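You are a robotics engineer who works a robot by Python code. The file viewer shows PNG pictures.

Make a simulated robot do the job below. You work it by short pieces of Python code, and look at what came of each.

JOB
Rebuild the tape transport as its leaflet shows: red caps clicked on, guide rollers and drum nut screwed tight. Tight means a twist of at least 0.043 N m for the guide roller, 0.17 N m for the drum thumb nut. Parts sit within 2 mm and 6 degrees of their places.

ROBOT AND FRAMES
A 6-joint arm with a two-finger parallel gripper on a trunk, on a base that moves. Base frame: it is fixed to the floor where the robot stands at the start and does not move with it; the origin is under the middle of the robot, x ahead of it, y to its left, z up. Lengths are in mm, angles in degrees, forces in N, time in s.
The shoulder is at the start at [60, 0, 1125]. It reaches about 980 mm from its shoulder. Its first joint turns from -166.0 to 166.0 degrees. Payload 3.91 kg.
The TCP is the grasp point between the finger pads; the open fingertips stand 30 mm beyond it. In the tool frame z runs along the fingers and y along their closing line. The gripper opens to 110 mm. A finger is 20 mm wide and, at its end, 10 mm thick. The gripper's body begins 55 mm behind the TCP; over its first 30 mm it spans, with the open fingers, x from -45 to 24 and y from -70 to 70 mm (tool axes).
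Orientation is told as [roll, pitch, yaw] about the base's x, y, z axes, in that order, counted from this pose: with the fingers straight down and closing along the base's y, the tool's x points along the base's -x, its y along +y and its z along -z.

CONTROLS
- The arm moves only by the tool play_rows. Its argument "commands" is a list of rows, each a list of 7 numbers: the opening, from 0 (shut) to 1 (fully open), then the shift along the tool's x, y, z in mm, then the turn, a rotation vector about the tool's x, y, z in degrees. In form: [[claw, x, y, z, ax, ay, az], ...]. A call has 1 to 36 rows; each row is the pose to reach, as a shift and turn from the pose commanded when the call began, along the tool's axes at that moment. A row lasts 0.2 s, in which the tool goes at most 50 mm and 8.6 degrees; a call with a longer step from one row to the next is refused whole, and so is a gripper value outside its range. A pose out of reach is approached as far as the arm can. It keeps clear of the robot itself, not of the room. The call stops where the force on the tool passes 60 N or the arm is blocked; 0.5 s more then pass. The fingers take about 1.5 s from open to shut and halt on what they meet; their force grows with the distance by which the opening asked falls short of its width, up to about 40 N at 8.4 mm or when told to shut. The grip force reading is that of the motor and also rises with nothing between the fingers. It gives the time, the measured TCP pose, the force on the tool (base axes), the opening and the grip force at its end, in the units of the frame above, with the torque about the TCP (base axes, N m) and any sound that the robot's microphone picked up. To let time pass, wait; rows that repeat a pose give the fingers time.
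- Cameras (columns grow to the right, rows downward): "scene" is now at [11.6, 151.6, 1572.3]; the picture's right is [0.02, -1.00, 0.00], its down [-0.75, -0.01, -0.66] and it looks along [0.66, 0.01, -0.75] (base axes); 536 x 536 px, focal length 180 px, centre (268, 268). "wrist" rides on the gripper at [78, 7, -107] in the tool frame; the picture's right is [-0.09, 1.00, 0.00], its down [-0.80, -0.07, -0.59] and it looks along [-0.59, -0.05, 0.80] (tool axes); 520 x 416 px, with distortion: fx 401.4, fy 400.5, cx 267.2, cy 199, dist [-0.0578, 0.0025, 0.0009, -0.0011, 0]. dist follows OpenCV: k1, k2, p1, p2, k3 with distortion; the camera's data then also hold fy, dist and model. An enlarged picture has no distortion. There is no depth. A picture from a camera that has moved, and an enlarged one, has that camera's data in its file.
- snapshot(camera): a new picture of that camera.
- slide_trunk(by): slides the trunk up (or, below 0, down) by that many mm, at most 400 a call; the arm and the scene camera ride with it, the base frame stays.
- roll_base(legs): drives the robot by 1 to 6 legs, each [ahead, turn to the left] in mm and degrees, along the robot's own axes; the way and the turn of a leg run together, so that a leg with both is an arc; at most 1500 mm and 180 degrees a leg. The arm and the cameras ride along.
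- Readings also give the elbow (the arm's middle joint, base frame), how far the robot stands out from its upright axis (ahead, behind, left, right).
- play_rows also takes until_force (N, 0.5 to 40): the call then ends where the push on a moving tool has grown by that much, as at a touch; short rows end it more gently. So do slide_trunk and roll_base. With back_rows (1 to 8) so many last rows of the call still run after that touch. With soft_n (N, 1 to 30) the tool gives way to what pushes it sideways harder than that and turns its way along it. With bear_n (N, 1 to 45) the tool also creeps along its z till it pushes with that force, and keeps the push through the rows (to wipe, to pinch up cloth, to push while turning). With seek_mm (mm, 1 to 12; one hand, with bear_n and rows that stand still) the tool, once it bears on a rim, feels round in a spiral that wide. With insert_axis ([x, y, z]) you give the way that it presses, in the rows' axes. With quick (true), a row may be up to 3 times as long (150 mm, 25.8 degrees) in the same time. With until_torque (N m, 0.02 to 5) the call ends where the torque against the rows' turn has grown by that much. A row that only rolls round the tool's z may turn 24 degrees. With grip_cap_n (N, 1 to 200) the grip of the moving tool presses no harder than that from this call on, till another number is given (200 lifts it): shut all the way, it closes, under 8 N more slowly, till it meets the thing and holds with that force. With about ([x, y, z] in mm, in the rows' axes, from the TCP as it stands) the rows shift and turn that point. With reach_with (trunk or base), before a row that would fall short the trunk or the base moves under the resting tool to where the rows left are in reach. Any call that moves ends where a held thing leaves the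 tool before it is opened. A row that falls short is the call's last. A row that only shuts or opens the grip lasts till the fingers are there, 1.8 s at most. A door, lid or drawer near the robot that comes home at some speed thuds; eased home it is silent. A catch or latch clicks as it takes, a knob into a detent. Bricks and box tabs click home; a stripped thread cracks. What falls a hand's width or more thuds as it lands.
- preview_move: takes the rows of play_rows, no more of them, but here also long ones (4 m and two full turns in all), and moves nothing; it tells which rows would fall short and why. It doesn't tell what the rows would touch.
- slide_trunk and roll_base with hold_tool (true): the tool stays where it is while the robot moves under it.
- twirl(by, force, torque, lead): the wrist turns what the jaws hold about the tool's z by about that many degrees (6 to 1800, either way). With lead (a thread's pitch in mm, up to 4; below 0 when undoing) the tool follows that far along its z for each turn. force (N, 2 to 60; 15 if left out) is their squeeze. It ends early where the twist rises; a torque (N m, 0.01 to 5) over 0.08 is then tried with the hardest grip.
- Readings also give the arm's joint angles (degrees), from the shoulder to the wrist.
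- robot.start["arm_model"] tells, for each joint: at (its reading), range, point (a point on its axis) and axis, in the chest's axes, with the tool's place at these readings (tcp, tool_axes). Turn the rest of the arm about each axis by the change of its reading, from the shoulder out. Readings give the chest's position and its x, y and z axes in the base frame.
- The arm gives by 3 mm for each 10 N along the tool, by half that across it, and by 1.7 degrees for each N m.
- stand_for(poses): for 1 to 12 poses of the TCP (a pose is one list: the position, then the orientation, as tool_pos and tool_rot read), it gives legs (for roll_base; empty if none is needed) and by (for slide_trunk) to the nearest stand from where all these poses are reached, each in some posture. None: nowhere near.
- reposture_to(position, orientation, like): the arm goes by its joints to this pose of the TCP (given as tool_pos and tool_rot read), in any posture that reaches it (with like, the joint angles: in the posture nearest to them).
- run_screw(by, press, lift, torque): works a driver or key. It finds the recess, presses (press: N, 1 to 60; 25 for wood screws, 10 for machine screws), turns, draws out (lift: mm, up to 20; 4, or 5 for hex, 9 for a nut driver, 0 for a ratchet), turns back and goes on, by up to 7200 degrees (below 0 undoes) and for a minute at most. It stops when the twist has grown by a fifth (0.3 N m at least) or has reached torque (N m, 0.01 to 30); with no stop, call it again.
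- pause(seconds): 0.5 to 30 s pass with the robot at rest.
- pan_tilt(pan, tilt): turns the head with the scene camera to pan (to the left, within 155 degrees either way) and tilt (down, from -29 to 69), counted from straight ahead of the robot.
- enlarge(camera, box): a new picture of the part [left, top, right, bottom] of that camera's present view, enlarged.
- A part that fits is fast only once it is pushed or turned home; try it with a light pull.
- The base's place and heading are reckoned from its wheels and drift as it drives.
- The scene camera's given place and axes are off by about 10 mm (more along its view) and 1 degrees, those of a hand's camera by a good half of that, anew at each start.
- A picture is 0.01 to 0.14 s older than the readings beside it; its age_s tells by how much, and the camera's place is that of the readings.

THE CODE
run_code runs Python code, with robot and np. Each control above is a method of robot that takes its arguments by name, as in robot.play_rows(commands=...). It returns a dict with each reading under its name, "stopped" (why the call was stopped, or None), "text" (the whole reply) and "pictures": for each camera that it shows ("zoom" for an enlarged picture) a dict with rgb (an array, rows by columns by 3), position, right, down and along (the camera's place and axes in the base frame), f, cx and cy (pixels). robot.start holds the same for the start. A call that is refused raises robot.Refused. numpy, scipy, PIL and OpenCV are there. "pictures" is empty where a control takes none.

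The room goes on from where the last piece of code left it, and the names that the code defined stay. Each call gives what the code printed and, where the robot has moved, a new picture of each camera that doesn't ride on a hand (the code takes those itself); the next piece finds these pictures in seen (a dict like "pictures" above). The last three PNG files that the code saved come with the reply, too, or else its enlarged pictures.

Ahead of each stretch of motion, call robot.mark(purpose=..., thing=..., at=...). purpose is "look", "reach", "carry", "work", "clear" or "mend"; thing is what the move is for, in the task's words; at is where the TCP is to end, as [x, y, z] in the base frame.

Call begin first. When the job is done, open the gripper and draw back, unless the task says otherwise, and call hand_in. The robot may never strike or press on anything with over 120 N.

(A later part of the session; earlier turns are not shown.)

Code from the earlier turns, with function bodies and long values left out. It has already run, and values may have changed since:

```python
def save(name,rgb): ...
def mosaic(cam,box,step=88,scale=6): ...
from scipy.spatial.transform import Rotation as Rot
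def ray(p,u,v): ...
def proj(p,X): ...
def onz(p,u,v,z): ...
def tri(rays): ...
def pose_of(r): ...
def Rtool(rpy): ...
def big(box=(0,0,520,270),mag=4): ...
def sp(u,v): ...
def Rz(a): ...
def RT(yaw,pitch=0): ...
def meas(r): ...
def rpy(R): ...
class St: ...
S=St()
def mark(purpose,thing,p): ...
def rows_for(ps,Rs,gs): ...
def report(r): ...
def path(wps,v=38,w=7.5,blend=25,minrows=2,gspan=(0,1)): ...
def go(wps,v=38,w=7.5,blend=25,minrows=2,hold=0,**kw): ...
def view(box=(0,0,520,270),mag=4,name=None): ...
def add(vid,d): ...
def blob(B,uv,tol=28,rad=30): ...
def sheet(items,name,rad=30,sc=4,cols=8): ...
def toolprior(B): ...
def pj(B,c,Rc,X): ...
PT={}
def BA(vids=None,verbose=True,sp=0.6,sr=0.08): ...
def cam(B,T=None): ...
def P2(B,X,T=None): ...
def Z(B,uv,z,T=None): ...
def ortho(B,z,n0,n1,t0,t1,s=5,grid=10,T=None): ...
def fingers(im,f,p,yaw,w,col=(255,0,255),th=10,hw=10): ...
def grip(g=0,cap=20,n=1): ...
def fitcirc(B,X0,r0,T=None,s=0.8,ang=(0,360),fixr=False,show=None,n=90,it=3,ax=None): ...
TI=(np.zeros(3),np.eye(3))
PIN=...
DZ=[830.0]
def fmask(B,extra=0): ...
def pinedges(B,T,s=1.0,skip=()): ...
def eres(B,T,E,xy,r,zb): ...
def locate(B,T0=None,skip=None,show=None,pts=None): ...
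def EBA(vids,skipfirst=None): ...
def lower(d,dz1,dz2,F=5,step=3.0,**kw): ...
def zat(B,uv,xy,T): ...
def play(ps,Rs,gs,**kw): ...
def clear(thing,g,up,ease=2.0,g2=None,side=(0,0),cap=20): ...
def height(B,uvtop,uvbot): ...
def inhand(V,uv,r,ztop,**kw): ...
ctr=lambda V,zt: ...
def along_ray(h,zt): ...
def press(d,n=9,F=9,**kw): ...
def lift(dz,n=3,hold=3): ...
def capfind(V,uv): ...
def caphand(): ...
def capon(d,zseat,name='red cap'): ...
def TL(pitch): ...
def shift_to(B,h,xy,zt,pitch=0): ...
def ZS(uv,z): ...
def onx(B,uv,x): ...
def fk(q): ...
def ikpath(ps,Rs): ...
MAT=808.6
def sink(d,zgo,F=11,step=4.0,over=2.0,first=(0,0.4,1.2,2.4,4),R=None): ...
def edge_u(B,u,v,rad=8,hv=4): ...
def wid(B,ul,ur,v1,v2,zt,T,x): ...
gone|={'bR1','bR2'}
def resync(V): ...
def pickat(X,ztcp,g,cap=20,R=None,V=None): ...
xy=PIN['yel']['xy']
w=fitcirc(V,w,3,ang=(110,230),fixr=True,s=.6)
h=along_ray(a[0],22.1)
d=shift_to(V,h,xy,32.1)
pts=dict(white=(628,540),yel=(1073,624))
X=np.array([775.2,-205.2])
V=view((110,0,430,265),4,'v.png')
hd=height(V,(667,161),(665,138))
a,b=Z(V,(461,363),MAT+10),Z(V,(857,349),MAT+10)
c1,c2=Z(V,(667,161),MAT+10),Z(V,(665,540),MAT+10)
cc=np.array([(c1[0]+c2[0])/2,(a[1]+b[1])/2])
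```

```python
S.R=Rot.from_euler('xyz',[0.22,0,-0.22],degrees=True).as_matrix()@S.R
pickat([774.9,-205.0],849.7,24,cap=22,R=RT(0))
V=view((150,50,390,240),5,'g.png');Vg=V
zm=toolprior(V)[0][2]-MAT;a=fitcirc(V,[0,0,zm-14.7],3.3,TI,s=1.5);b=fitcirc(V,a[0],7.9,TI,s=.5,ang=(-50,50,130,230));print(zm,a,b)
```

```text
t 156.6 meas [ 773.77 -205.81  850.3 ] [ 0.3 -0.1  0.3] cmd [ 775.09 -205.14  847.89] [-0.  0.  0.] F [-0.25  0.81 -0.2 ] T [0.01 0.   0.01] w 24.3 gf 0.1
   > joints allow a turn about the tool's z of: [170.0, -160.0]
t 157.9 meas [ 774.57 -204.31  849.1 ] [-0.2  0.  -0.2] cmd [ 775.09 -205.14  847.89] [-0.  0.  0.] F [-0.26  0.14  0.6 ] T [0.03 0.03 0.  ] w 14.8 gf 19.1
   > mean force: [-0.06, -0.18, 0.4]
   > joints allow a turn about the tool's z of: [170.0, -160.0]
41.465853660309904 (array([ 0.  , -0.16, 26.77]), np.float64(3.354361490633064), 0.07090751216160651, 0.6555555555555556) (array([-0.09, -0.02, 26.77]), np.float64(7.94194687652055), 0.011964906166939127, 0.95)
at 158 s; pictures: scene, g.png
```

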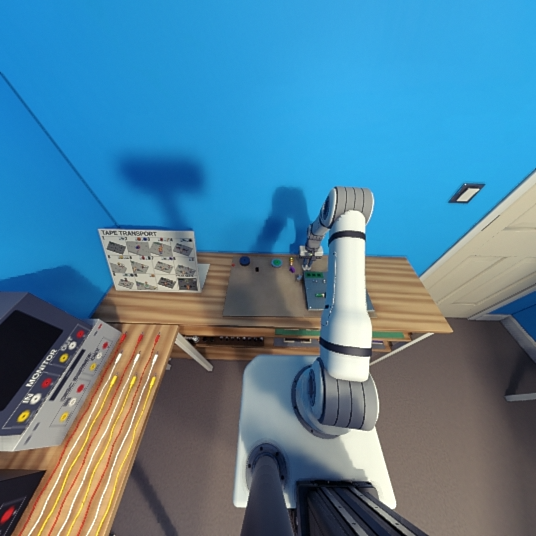

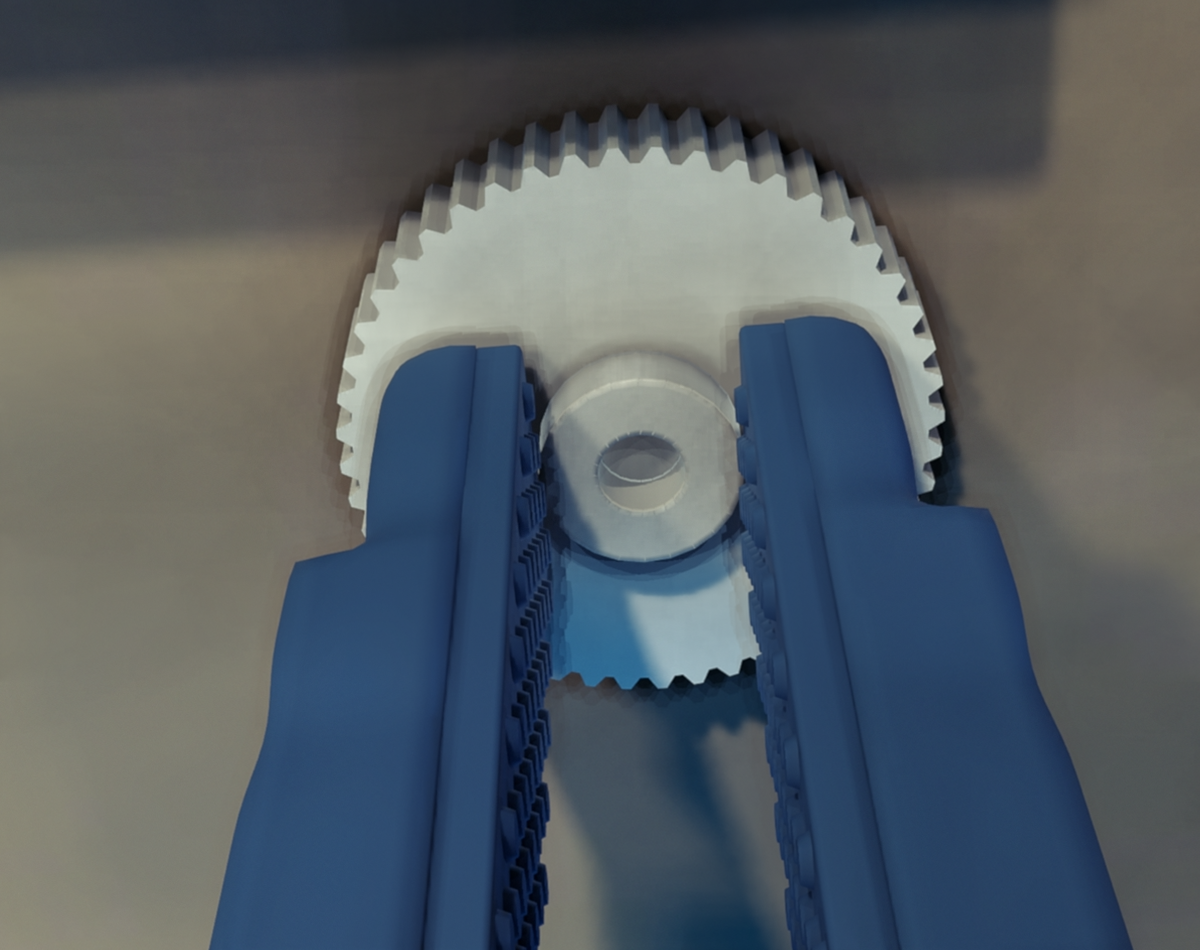

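```python
h=np.array([-0.08,-0.05,41.4]);xy=PIN['white']['xy'];e=xy+[0.3,-.2]
mark('carry','white gear',[*e,871])
go([([774,-208,900],None,0),([755,-290,935],None,0),([705,-425,935],None,0),([*e,920],None,0),([*e,889.5],None,0)],hold=1)
V=view((10,0,510,265),4);V['held']=27;sh=V['rgb'].copy();locate(V,show=sh,skip=gone|{'white'});save('v.png',sh)
print(fitcirc(V,[0,0,26.7],7.9,TI,s=.5,ang=(-50,50,130,230)),shift_to(V,h,xy,41.4))
```

```text
t 160.5 meas [ 697.98 -449.44  891.  ] [-0.2 -0.1 -0.2] cmd [ 697.25 -449.41  889.5 ] [-0.  0.  0.] F [ 0.86  0.33 -0.3 ] T [-0.03 -0.01  0.  ] w 14.8 gf 19.3
   > joints allow a turn about the tool's z of: [200.0, -140.0]
locate 52 n 52 pins 2 med 0.044 inl 0.83 T-prior [-0.71 -0.4   0.1   0.    0.01 -0.  ] sd [0.14 0.11 0.56] T [ 697.72 -449.98  891.08] [-0.18 -0.02 -0.09] T-cmd [ 0.47 -0.56  1.58]
(array([-0.15, -0.03, 26.7 ]), np.float64(7.862773001034764), 0.0492638553233018, 0.85) [-0.87  0.95]
at 160 s; pictures: scene, v.png
```

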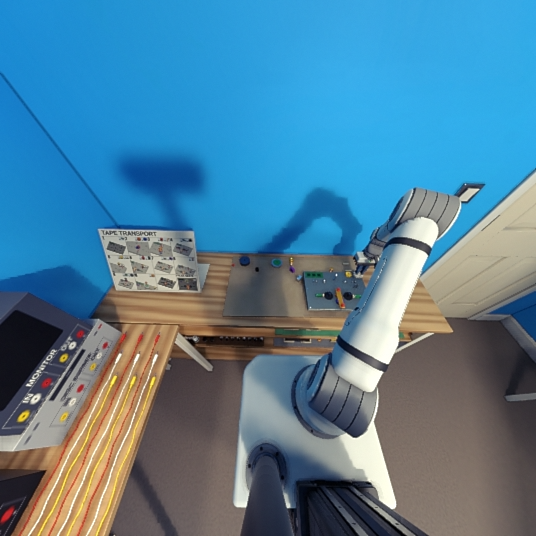

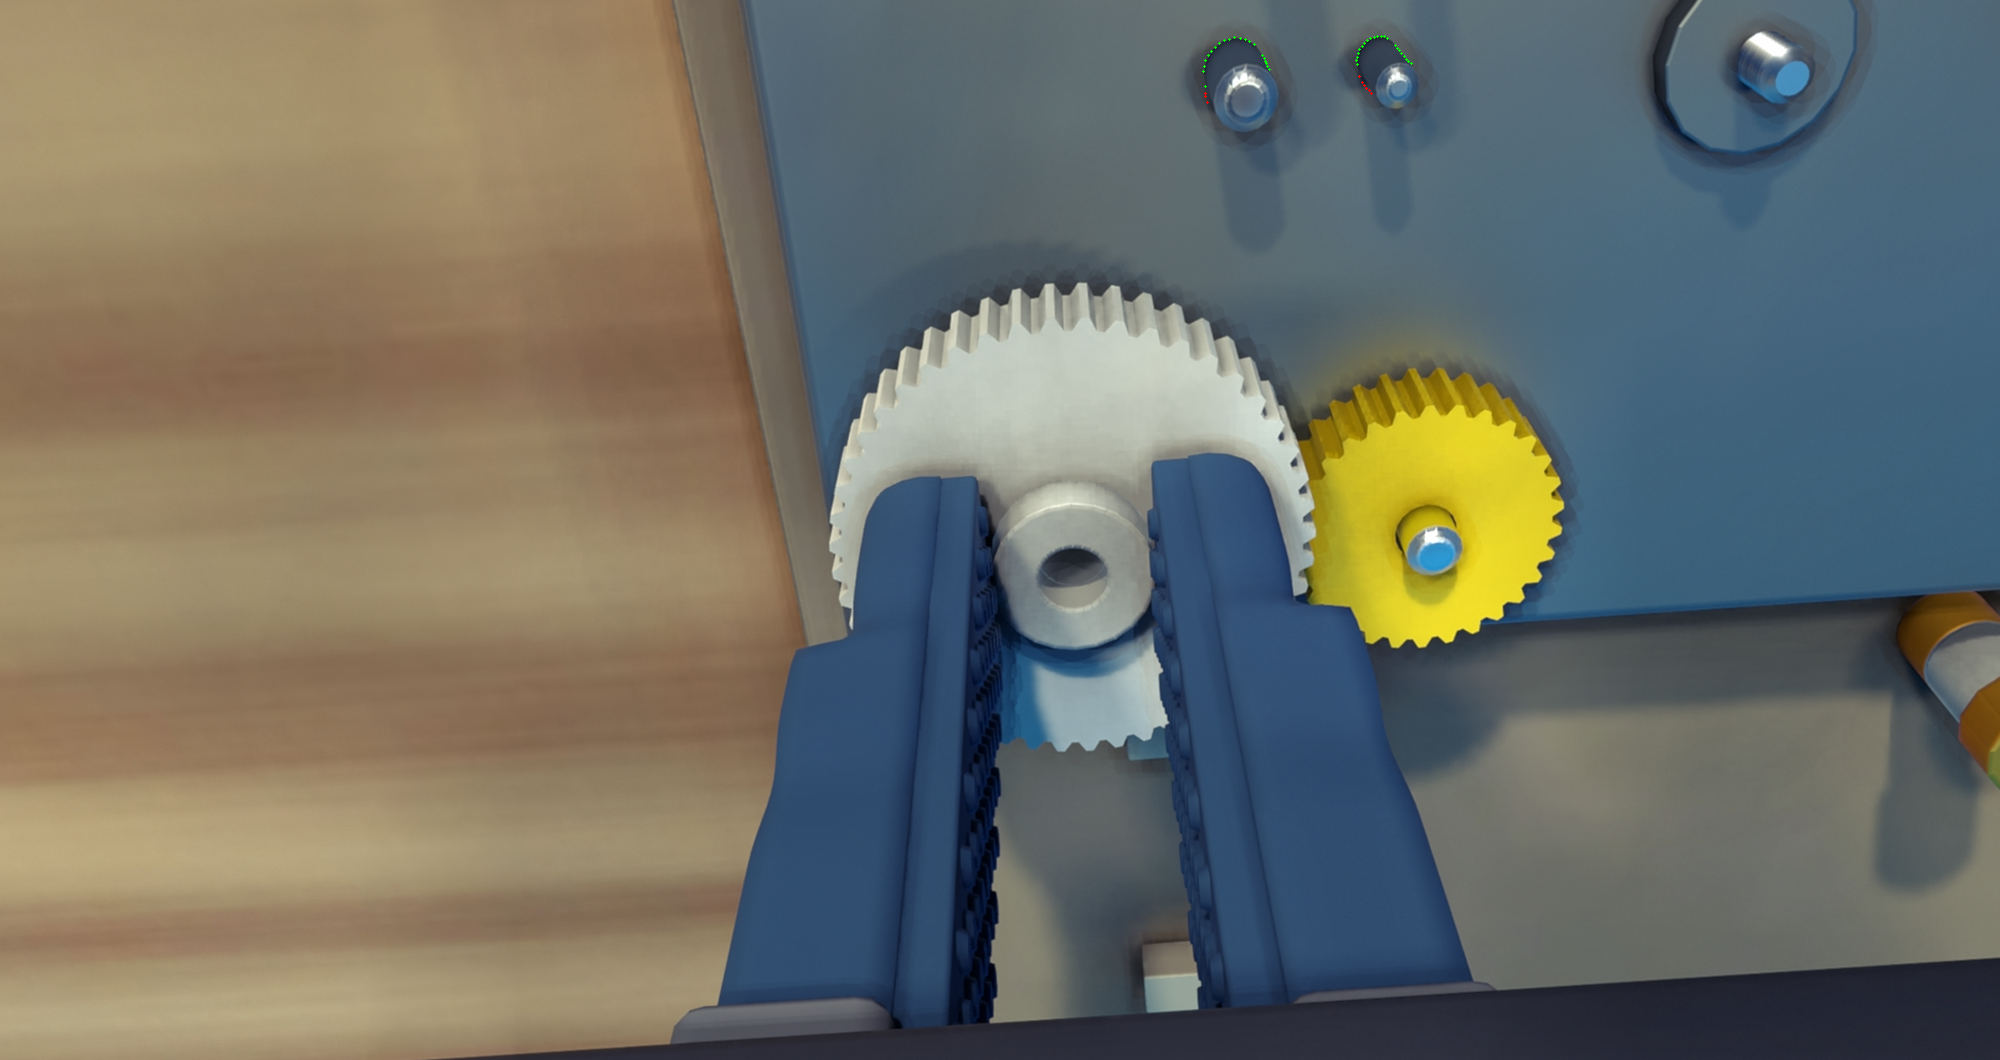

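```python
pts=dict(hRb=(1247,99),hRs=(1399,88),gR=(1792,77),yel=(1437,554));add(V['id'],pts)
locate(V,skip=gone|{'white'},pts=pts);print((P2(V,np.array([PT[k] for k in pts]))-np.array(list(pts.values()))).round(1).tolist())
print(Z(V,(1437,554),PT['yel'][2]),PT['yel'],Z(S.views[49],(1073,624),PT['yel'][2])-Z(S.views[49],(628,540),PT['yel'][2]),PIN['yel']['xy']-xy)
print(shift_to(V,[-.12,-.04],xy,41.4))
```

```text
locate 52 n 50 pins 2 med 0.037 inl 0.84 T-prior [-0.78 -0.51  0.52  0.01  0.02 -0.04] sd [0.1  0.08 0.26] T [ 697.65 -450.09  891.5 ] [-0.17 -0.01 -0.13] T-cmd [ 0.39 -0.67  2.  ]
[[-0.3, 1.3], [0.1, -0.8], [0.4, 1.3], [-1.1, 0.1]]
[ 709.38 -411.16  845.33] [ 709.38 -411.28  845.33] [12.25 38.02  0.  ] [12.43 37.93]
[-0.82  1.04]
at 160 s; pictures: none, as the robot has not moved
```

```python
press((-0.85,1.2),12,F=8)
V=view((10,0,510,265),4);V['held']=27;gone.add('white');locate(V);save('v.png',V['rgb'][200:900,700:1800])
```

```text
t 163.0 meas [ 695.83 -449.65  872.3 ] [-0.2  0.  -0.2] cmd [ 696.4  -448.21  872.3 ] [-0.  0.  0.] F [-4.14 -2.66  6.6 ] T [-0.03  0.11 -0.01] w 14.8 gf 19.6
   > mean force: [-1.52, -2.06, 1.92]
   > joints allow a turn about the tool's z of: [200.0, -140.0]
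locate 53 n 50 pins 2 med 0.022 inl 0.84 T-prior [ 0.06  0.21  0.18  0.    0.   -0.  ] sd [0.14 0.1  0.52] T [ 696.02 -448.86  872.48] [-0.22  0.09 -0.15] T-cmd [-0.38 -0.65  0.18]
at 163 s; pictures: scene, v.png
```

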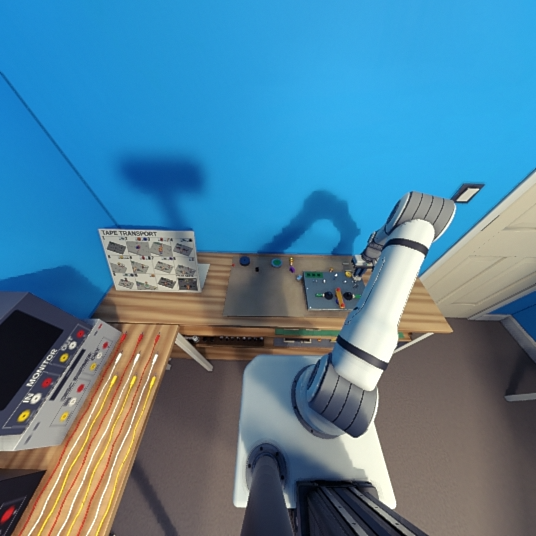

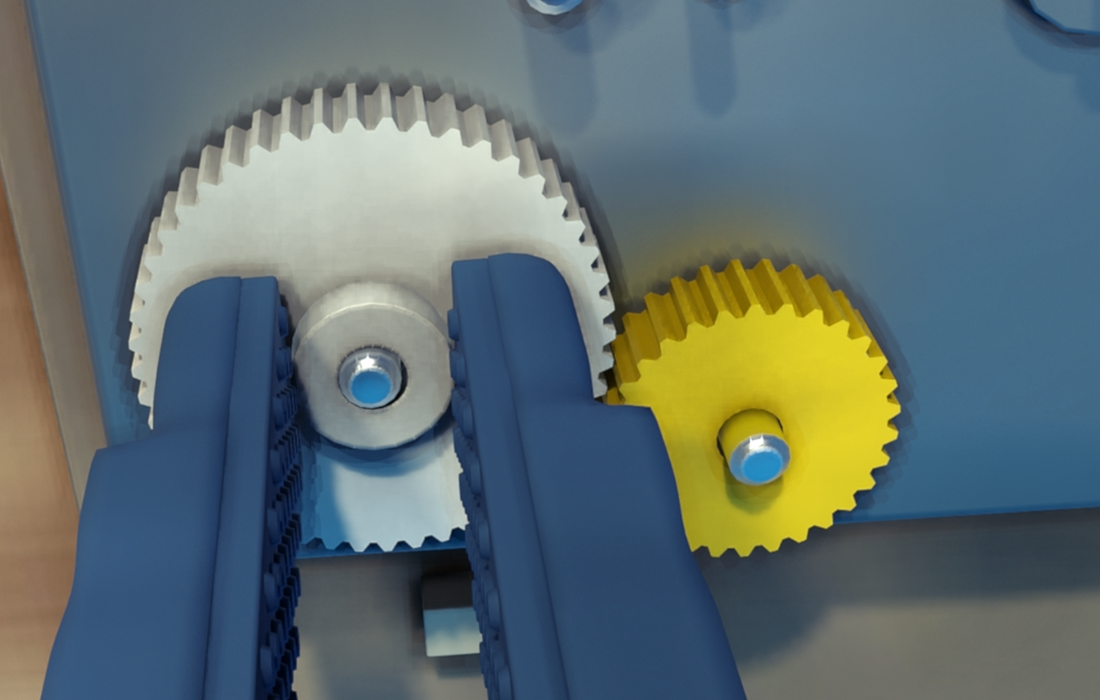

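```python
MAT=808.0
clear('white gear',24,45,ease=2.2)
X=np.array([747,65.]);mark('reach','pinch roller',[*X,845])
go([([705,-390,930],None,24),([745,35,925],RT(28),26),([*X,892],RT(30),26)],v=46,hold=1)
V=view((10,0,510,265),4,'v.png');Vh=V
```

```text
t 164.8 meas [ 698.1  -448.59  915.6 ] [-0.   0.2  0.1] cmd [ 696.4  -448.21  919.5 ] [-0.  0.  0.] F [ 0.04 -0.14 -0.7 ] T [ 0.   -0.01 -0.02] w 23.9 gf 0.0
   > joints allow a turn about the tool's z of: [200.0, -140.0]
t 168.2 meas [745.58  64.75 893.5 ] [-0.1  0.  29.8] cmd [747.  65. 892.] [ 0.  0. 30.] F [-0.36 -0.04 -0.4 ] T [ 0.01 -0.02  0.01] w 25.0 gf 0.2
   > joints allow a turn about the tool's z of: [180.0, -160.0]
at 168 s; pictures: scene, v.png
```

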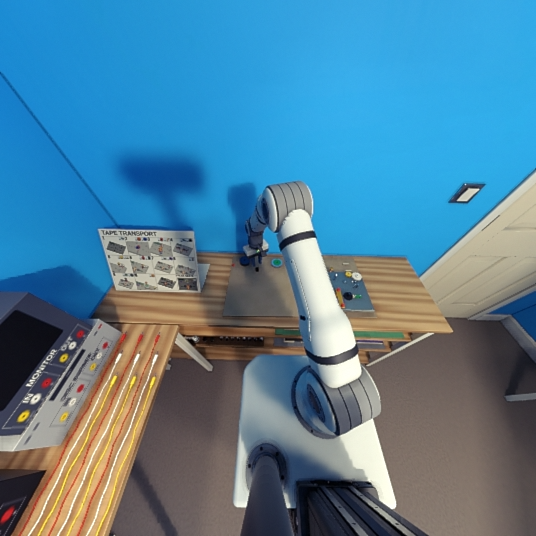

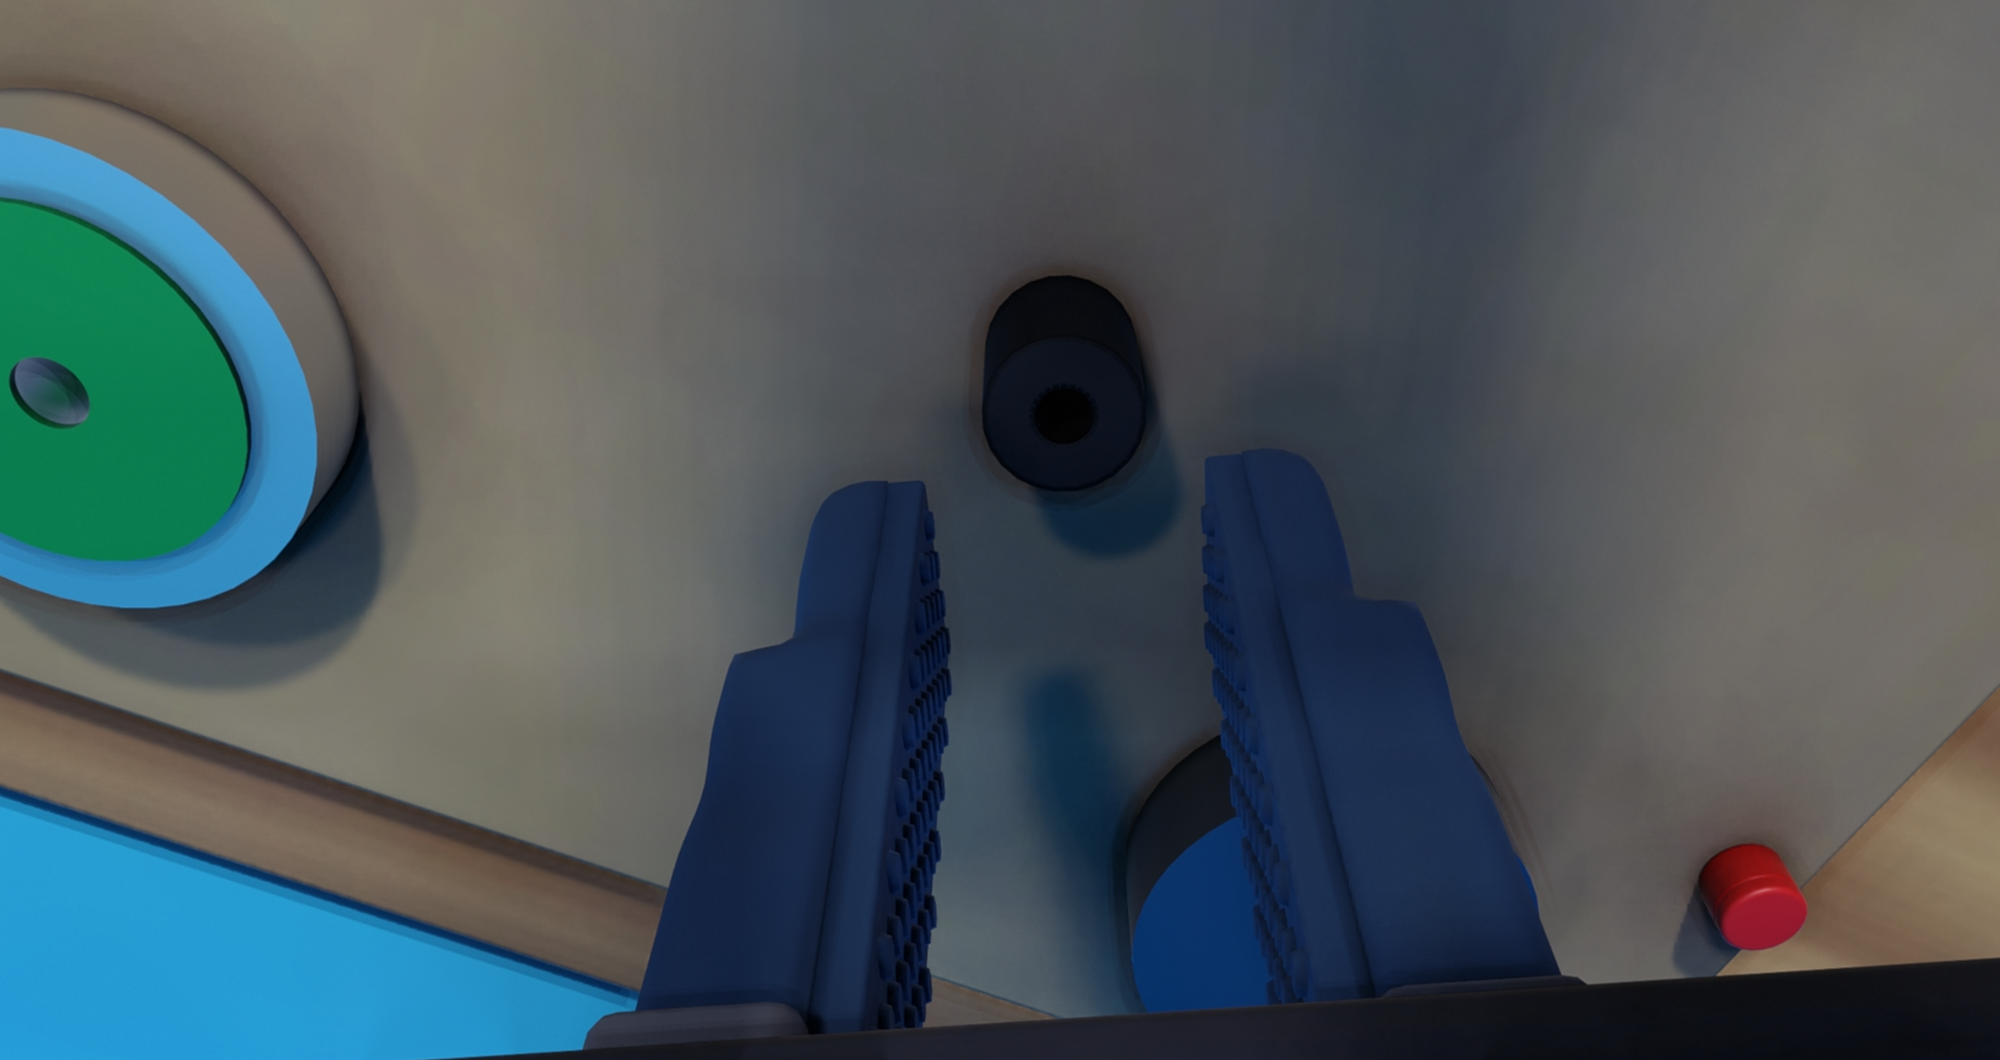

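```python
print('capL',Z(V,(1762,922),MAT+10),toolprior(V)[0]-S.p)
tp=fitcirc(V,Z(V,(1064,415),MAT+19.7),9,ang=(-70,130),s=1);bs=fitcirc(V,[*tp[0][:2],MAT+.3],tp[1],ang=(150,270),fixr=True,s=1.2);print(tp,bs)
capL=Z(V,(1762,922),MAT+10)
pickat((tp[0]+bs[0])/2,844,27,cap=22)
V=view((190,70,350,230),6);Vg=V
zm=toolprior(V)[0][2]-MAT;sh=V['rgb'].copy()
a=fitcirc(V,[0,0,zm-19.7],9,TI,ang=(120,240),s=1.5,show=sh,fixr=True);b=fitcirc(V,[0,0,zm-.3],9,TI,ang=(-60,60),s=1.5,show=sh,fixr=True);print(zm,S.p[2]-MAT,a,b)
save('g.png',np.clip(sh.astype(float)**0.7*5.2,0,255))
h=np.array([*(a[0][:2]+b[0][:2])/2,zm]);xy=PIN['pinch']['xy'];Rp=RT(89.4);e=xy-(Rp@[h[0],h[1],0])[:2]+[0.3,0]
mark('carry','pinch roller',[*e,866])
go([([745,60,895],None,0),([722,-20,925],RT(38),0),([640,-390,930],RT(87),0),([*e,920],Rp,0),([*e,896],None,0)],v=46,hold=1)
V=view((10,0,510,265),4);V['held']=11;sh=V['rgb'].copy();locate(V,show=sh,skip=gone|{'pinch','capstan'});save('v.png',sh)
print(shift_to(V,h,xy,zm))
```

```text
capL [780.06 198.82 818.  ] [-0.58 -0.04  1.  ]
(array([747.07,  65.08, 827.7 ]), np.float64(9.391909150379004), 0.019532112300229443, 0.9777777777777777) (array([746.95,  65.  , 808.3 ]), np.float64(9.391909150379004), 0.01991000036271373, 1.0)
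t 169.8 meas [747.44  65.46 844.  ] [ 0.   0.  29.8] cmd [747.59  65.08 843.  ] [ 0.  0. 30.] F [-0.18 -0.13  0.8 ] T [-0.01 -0.03 -0.01] w 26.8 gf 0.0
   > joints allow a turn about the tool's z of: [180.0, -160.0]
t 171.0 meas [747.36  65.74 844.3 ] [ 0.   0.1 29.8] cmd [747.59  65.08 843.  ] [ 0.  0. 30.] F [0.33 0.62 0.1 ] T [ 0.04 -0.02  0.  ] w 17.8 gf 18.9
   > mean force: [-0.03, -0.08, 0.11]
   > joints allow a turn about the tool's z of: [180.0, -160.0]
36.89913971365502 35.00106648921144 (array([-0.71, -0.11, 17.2 ]), 9, 0.05117441316786664, 0.7888888888888889) (array([ 0.55, -0.06, 36.6 ]), 9, 0.05143622968714734, 0.8444444444444444)
t 174.6 meas [ 630.78 -429.87  895.8 ] [-0.3 -0.3 89.7] cmd [ 631.23 -428.52  896.  ] [ 0.   0.  89.4] F [-0.27 -0.08 -0.6 ] T [ 0.04 -0.02  0.  ] w 17.8 gf 19.3
   > joints allow a turn about the tool's z of: [290.0, -50.0]
locate 56 n 20 pins 1 med 0.061 inl 0.9 T-prior [ 0.05 -0.02 -0.08 -0.    0.   -0.  ] sd [0.15 0.28 0.64] T [ 631.27 -429.9   895.36] [-0.33 -0.25 89.67] T-cmd [ 0.04 -1.38 -0.64]
[-0.55  1.22]
at 175 s; pictures: scene, g.png, v.png
```

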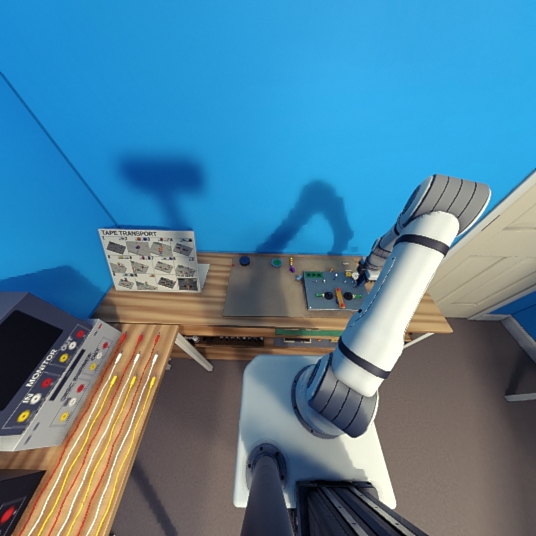

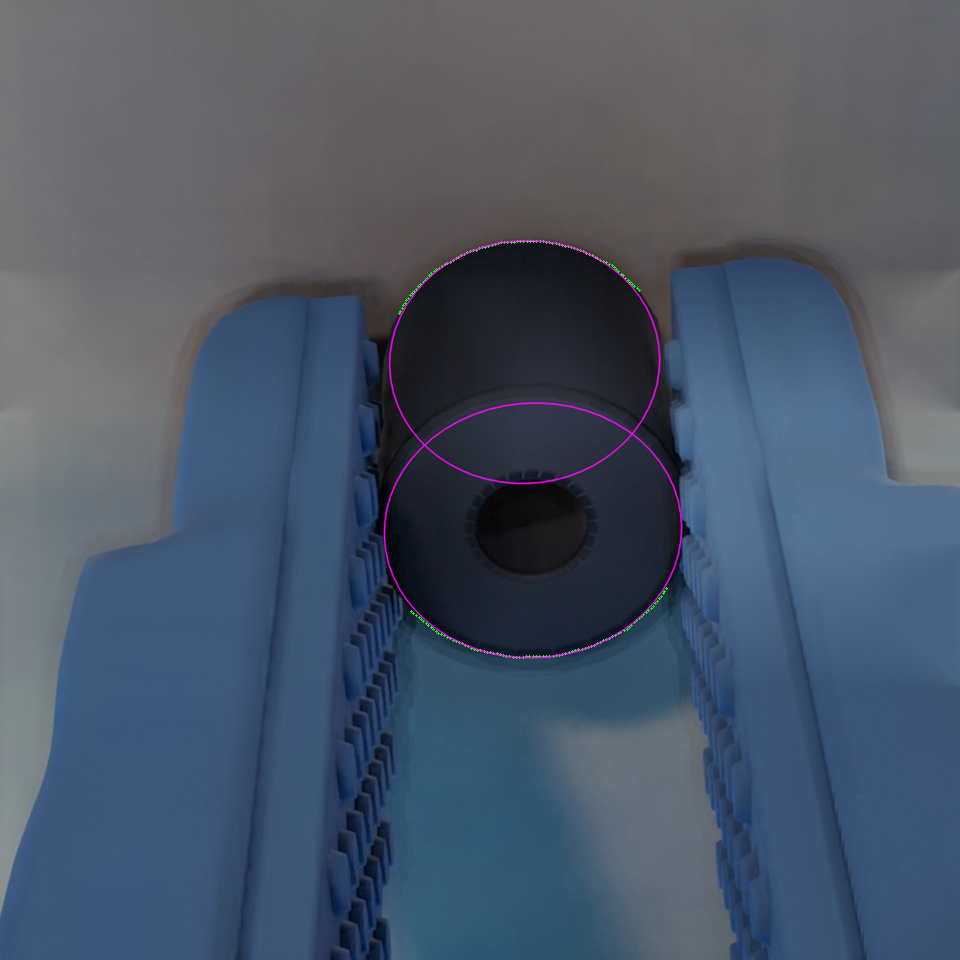

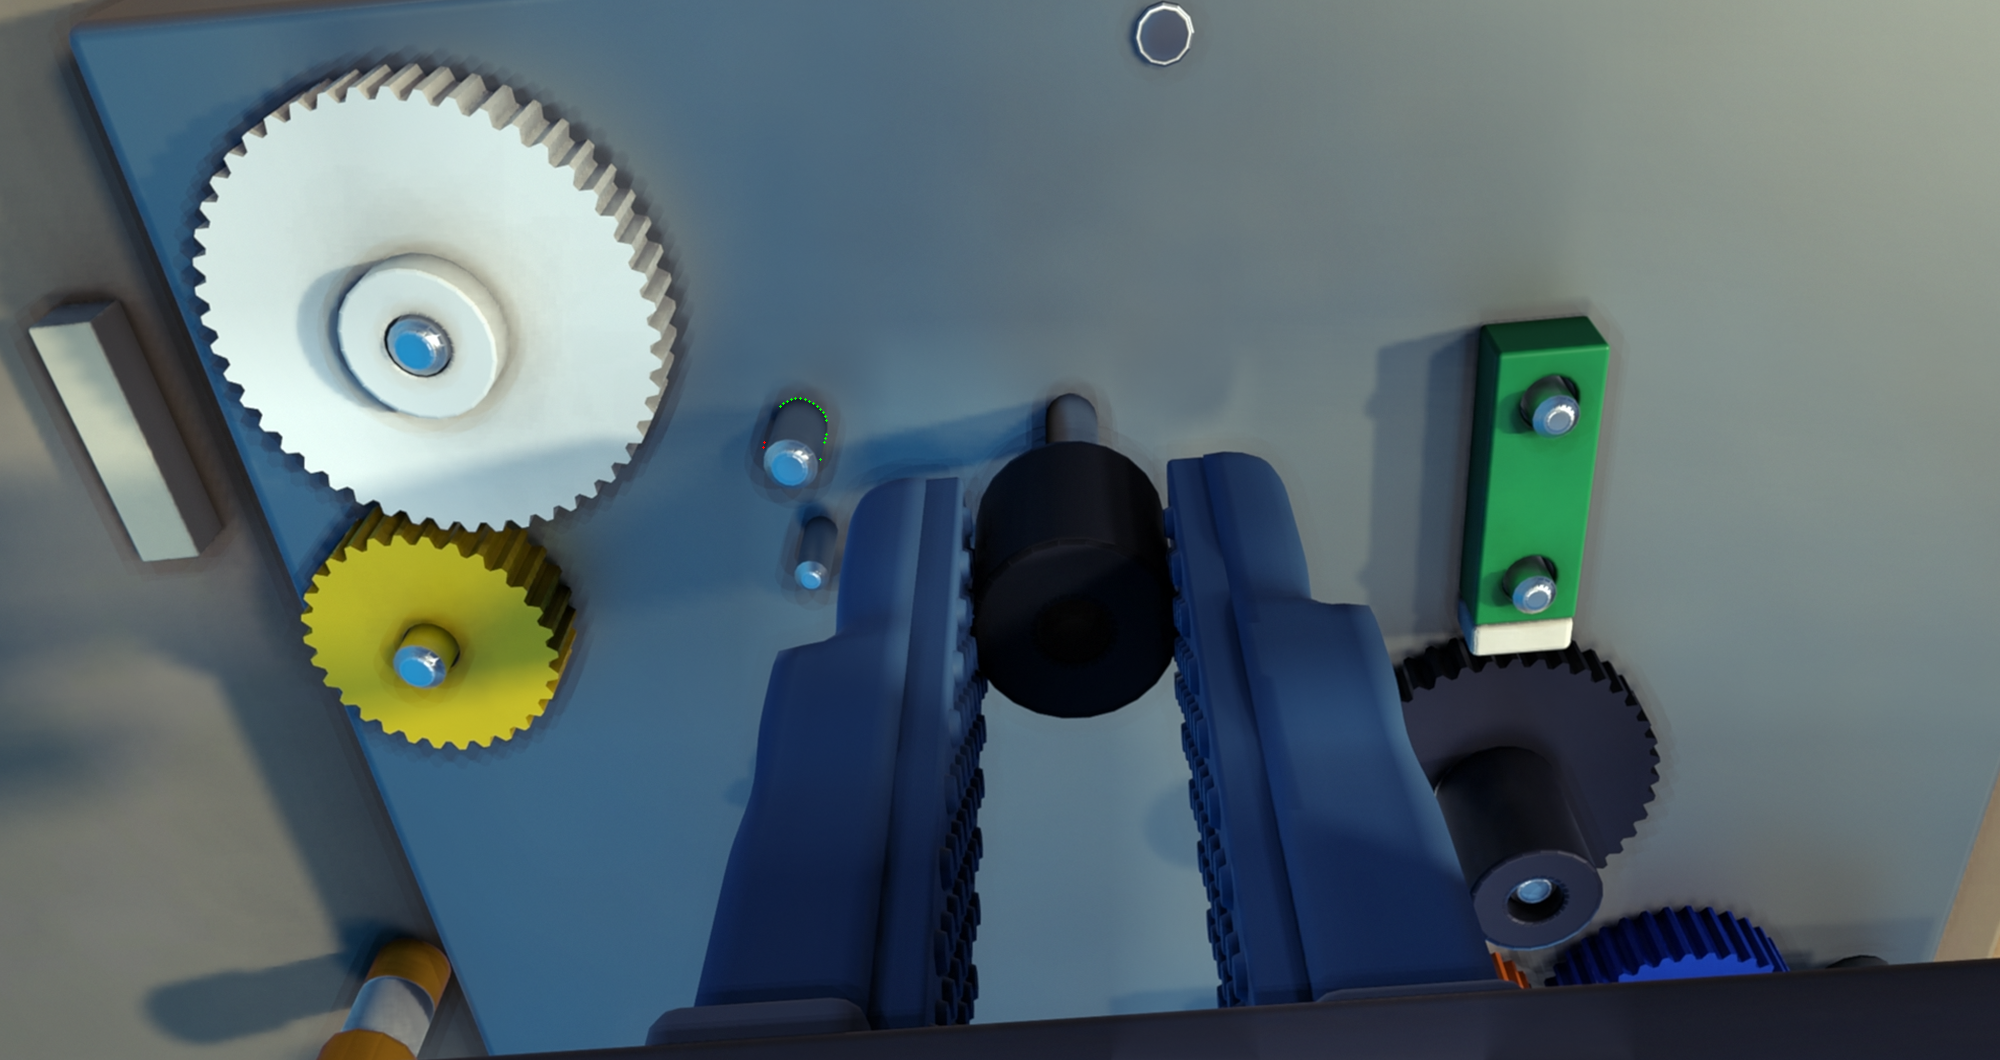

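```python
pts=dict(hRb=(788,468),hRs=(809,579),yel=(416,672),white=(413,347),scrR=(1164,34),bR2=(1558,419),bR1=(1536,598),reelR=(1534,890));add(V['id'],pts)
def locate2(B,pts,skip=()):
    add(B['id'],pts);locate(B,skip=gone|set(skip),pts=pts);print((P2(B,np.array([PT[k] for k in pts]))-np.array(list(pts.values()))).round(1).tolist())
locate2(V,pts,{'pinch','capstan'})
for z in(36,36.9):
    a=fitcirc(Vg,[0,0,z-19.7],9.45,TI,ang=(120,240),s=.8,fixr=True);b=fitcirc(Vg,[0,0,z-.3],9.45,TI,ang=(-60,60),s=.8,fixr=True);print(z,a[0],b[0],fitcirc(Vg,a[0],9.45,TI,ang=(110,250),s=.5)[1])
print(fitcirc(V,[*xy,DZ[0]],2.95,ang=(200,340),fixr=True,s=.7),xy,shift_to(V,[0.1,-.08],xy,36.5))
```

```text
locate 56 n 18 pins 1 med 0.069 inl 0.83 T-prior [ 0.08 -0.06  0.15 -0.01  0.03  0.  ] sd [0.08 0.09 0.13] T [ 631.3  -429.93  895.58] [-0.3  -0.24 89.68] T-cmd [ 0.07 -1.41 -0.42]
[[0.9, -0.1], [1.3, 0.6], [-0.3, -1.9], [0.2, 2.1], [-2.5, -2.7], [0.2, 1.8], [0.3, 1.0], [-0.5, 0.3]]
36 [ 0.42 -0.11 16.3 ] [ 0.45 -0.04 35.7 ] 9.376032153240743
36.9 [-0.21 -0.12 17.2 ] [ 0.04 -0.05 36.6 ] 9.450497941255769
(array([ 631.07, -428.48,  829.81]), 2.95, 0.030042531052258736, 1.0) [ 631.01 -428.44] [-0.56  1.44]
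at 175 s; pictures: none, as the robot has not moved
```

```python
def press2(d,n=10,F=8,R=None,pre=1.0):
    """side correction with a short drop first, then the gentle press"""
    a=S.p+[d[0],d[1],-pre];play([a,a],[S.R if R is None else R]*2,[S.g]*2);return press((0,0),n,F)
press2((-0.55,1.45),14,pre=0.8)
gone.add('pinch')
V=view((10,0,510,265),4);V['held']=11;locate(V,skip=gone|{'capstan'});save('v.png',np.clip(V['rgb'][200:900,600:1500].astype(float)**0.8*3,0,255))
```

```text
t 175.1 meas [ 631.15 -427.69  895.4 ] [-0.2 -0.3 89.5] cmd [ 630.68 -427.07  895.2 ] [ 0.   0.  89.4] F [-1.35 -0.19  0.5 ] T [-0.06 -0.    0.01] w 17.8 gf 19.6
   > joints allow a turn about the tool's z of: [290.0, -50.0]
t 178.1 meas [ 630.52 -427.59  866.1 ] [-0.2 -0.2 89.5] cmd [ 630.68 -427.07  866.1 ] [ 0.   0.  89.4] F [-1.56  0.27  5.5 ] T [-0.04  0.07 -0.02] w 17.8 gf 18.8
   > mean force: [-0.05, -0.4, 0.93]
   > joints allow a turn about the tool's z of: [290.0, -50.0]
locate 57 n 17 pins 1 med 0.054 inl 0.71 T-prior [-0.54 -0.03 -0.18 -0.    0.   -0.  ] sd [0.17 0.31 0.62] T [ 630.71 -428.04  866.38] [-0.25 -0.14 89.56] T-cmd [ 0.03 -0.97  0.28]
at 178 s; pictures: scene, v.png
```

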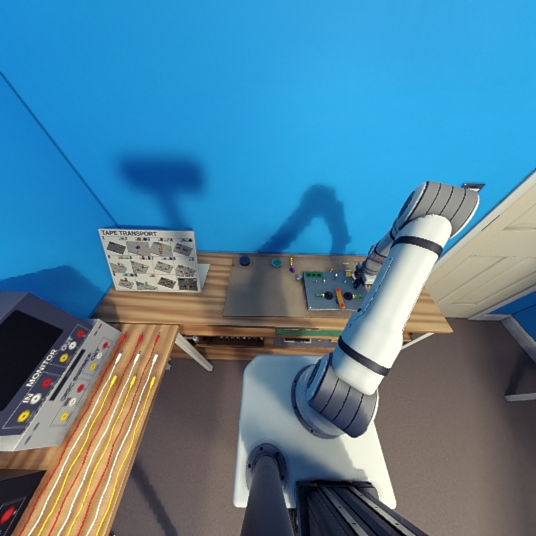

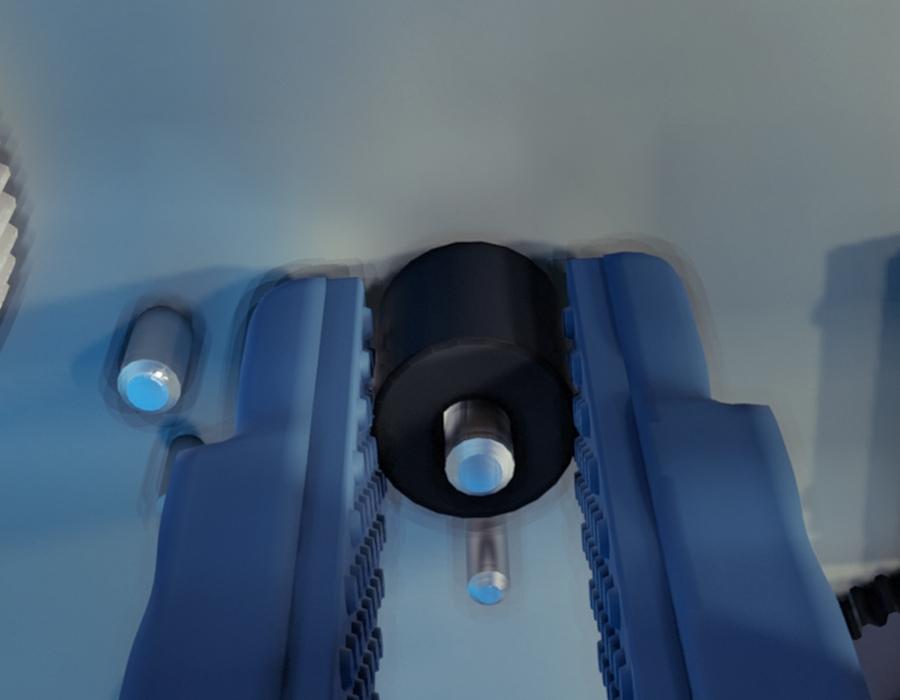

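```python
clear('pinch roller',25,48,ease=1.8)
mark('reach','red cap',[*capL[:2],840.5])
go([([645,-370,930],RT(87),23),([768,165,925],RT(52),22),([*capL[:2],886],RT(50),22)],v=46,hold=1)
V=view((120,0,420,265),4,'v.png');Vh=V
```

```text
t 179.9 meas [ 629.11 -428.53  915.4 ] [-0.2 -0.2 89.5] cmd [ 630.68 -427.07  915.9 ] [ 0.   0.  89.4] F [-0.15 -0.71 -0.1 ] T [ 0.02 -0.   -0.03] w 24.7 gf 0.1
   > joints allow a turn about the tool's z of: [290.0, -50.0]
t 183.8 meas [778.19 199.7  885.4 ] [-0.   0.2 50.2] cmd [780.06 198.82 886.  ] [ 0.  0. 50.] F [ 0.48 -0.37 -0.2 ] T [-0.02  0.02  0.01] w 23.0 gf 0.0
   > joints allow a turn about the tool's z of: [190.0, -150.0]
at 184 s; pictures: scene, v.png
```

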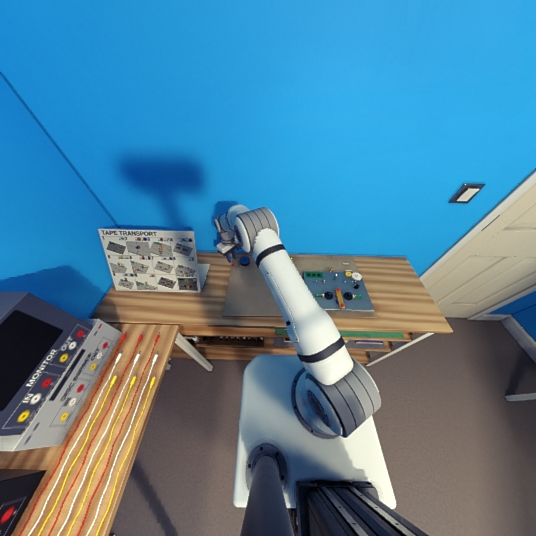

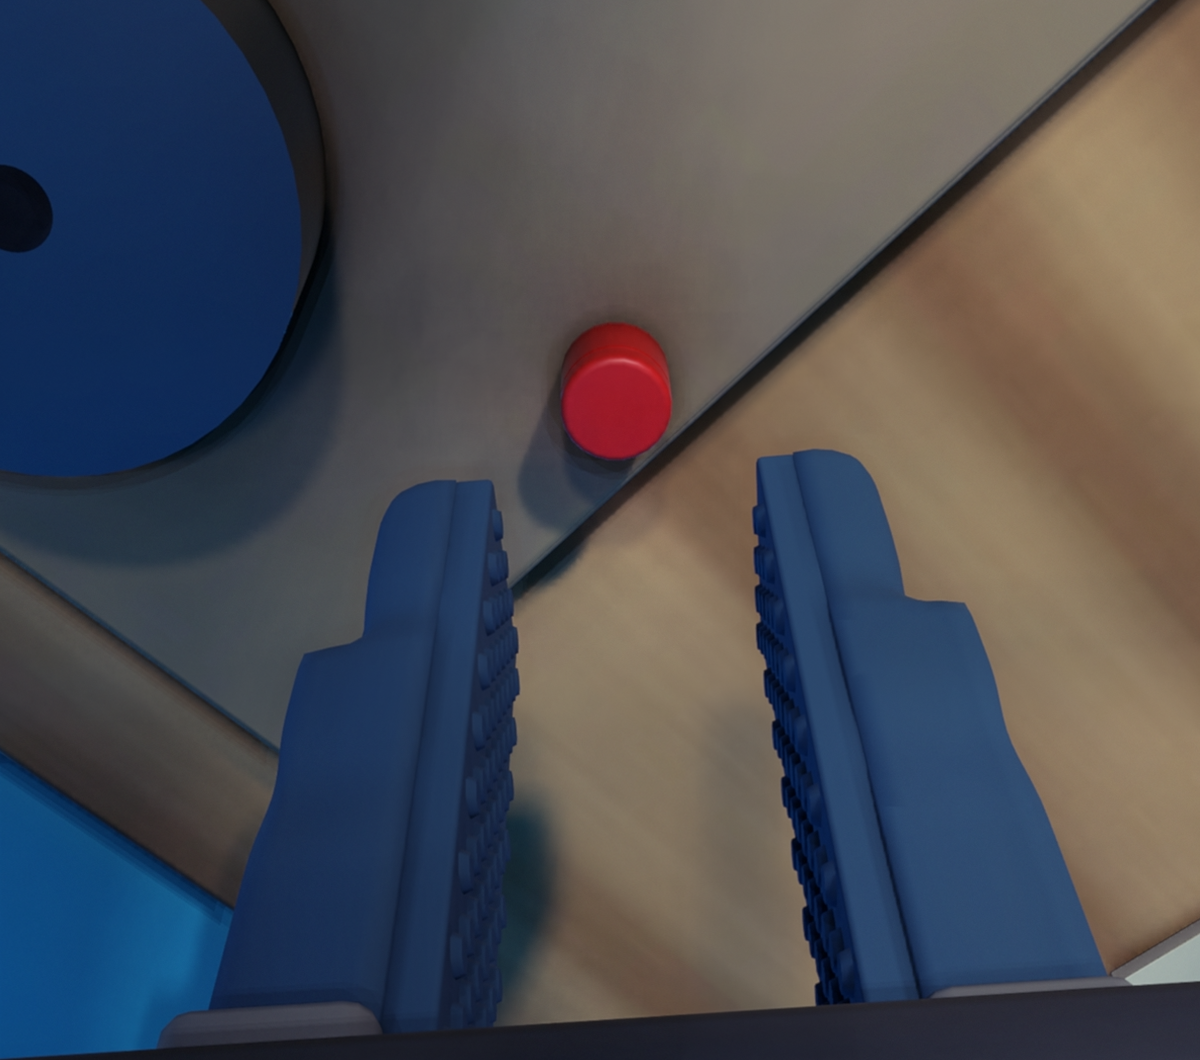

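```python
X=capfind(V,(616,407));pickat(X,840.3,22,cap=35);h=caphand()
xy=PIN['pinch']['xy'];Rp=RT(89.4);e=xy-(Rp@[h[0],h[1],0])[:2]+[0.6,0.9]
mark('carry','red cap',[*e,882.5])
go([([777,193,895],None,0),([750,100,925],RT(55),0),([642,-385,928],RT(87),0),([*e,915],Rp,0),([*e,893.5],None,0)],v=46,hold=1)
V=view((10,0,510,265),4);V['held']=8;sh=V['rgb'].copy();locate(V,show=sh,skip=gone|{'capstan'});save('v.png',sh)
```

```text
(array([778.79, 199.45, 817.5 ]), np.float64(6.323912486228543), 0.021905840712224123, 0.9777777777777777) (array([778.64, 199.2 , 808.3 ]), 6.45, 0.018335108239199815, 1.0) [-2.35  0.96 -0.76]
t 185.2 meas [780.54 199.01 840.2 ] [-0.   0.2 50.2] cmd [781.06 198.37 841.06] [ 0.  0. 50.] F [-0.4  0.1 -0.2] T [-0.04 -0.   -0.02] w 23.0 gf 0.1
   > joints allow a turn about the tool's z of: [190.0, -150.0]
t 186.2 meas [780.05 198.94 840.3 ] [ 0.1  0.2 50.2] cmd [781.06 198.37 841.06] [ 0.  0. 50.] F [ 0.46 -1.04  0.6 ] T [-0.01 -0.02 -0.01] w 12.4 gf 30.6
   > mean force: [0.3, 0.04, 0.07]
   > joints allow a turn about the tool's z of: [190.0, -150.0]
32.833610632735144 (array([-1.21, -0.08, 23.13]), 6.5, 0.028180771203573318, 0.7222222222222222) (array([-0.9 , -0.  , 32.53]), 6.5, 0.057554622849190995, 0.6777777777777778)
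t 190.2 meas [ 630.76 -428.62  891.6 ] [-0.  -0.1 89.5] cmd [ 631.56 -428.59  893.5 ] [ 0.   0.  89.4] F [-0.41 -0.35 -0.3 ] T [ 0.02 -0.01 -0.02] w 12.4 gf 30.9
   > joints allow a turn about the tool's z of: [290.0, -50.0]
locate 60 n 25 pins 2 med 0.061 inl 0.84 T-prior [-0.29 -0.19  0.12  0.    0.    0.  ] sd [0.14 0.27 0.58] T [ 630.4  -429.2   891.27] [-0.08  0.01 89.56] T-cmd [-1.16 -0.6  -2.23]
at 190 s; pictures: scene, g.png, v.png
```

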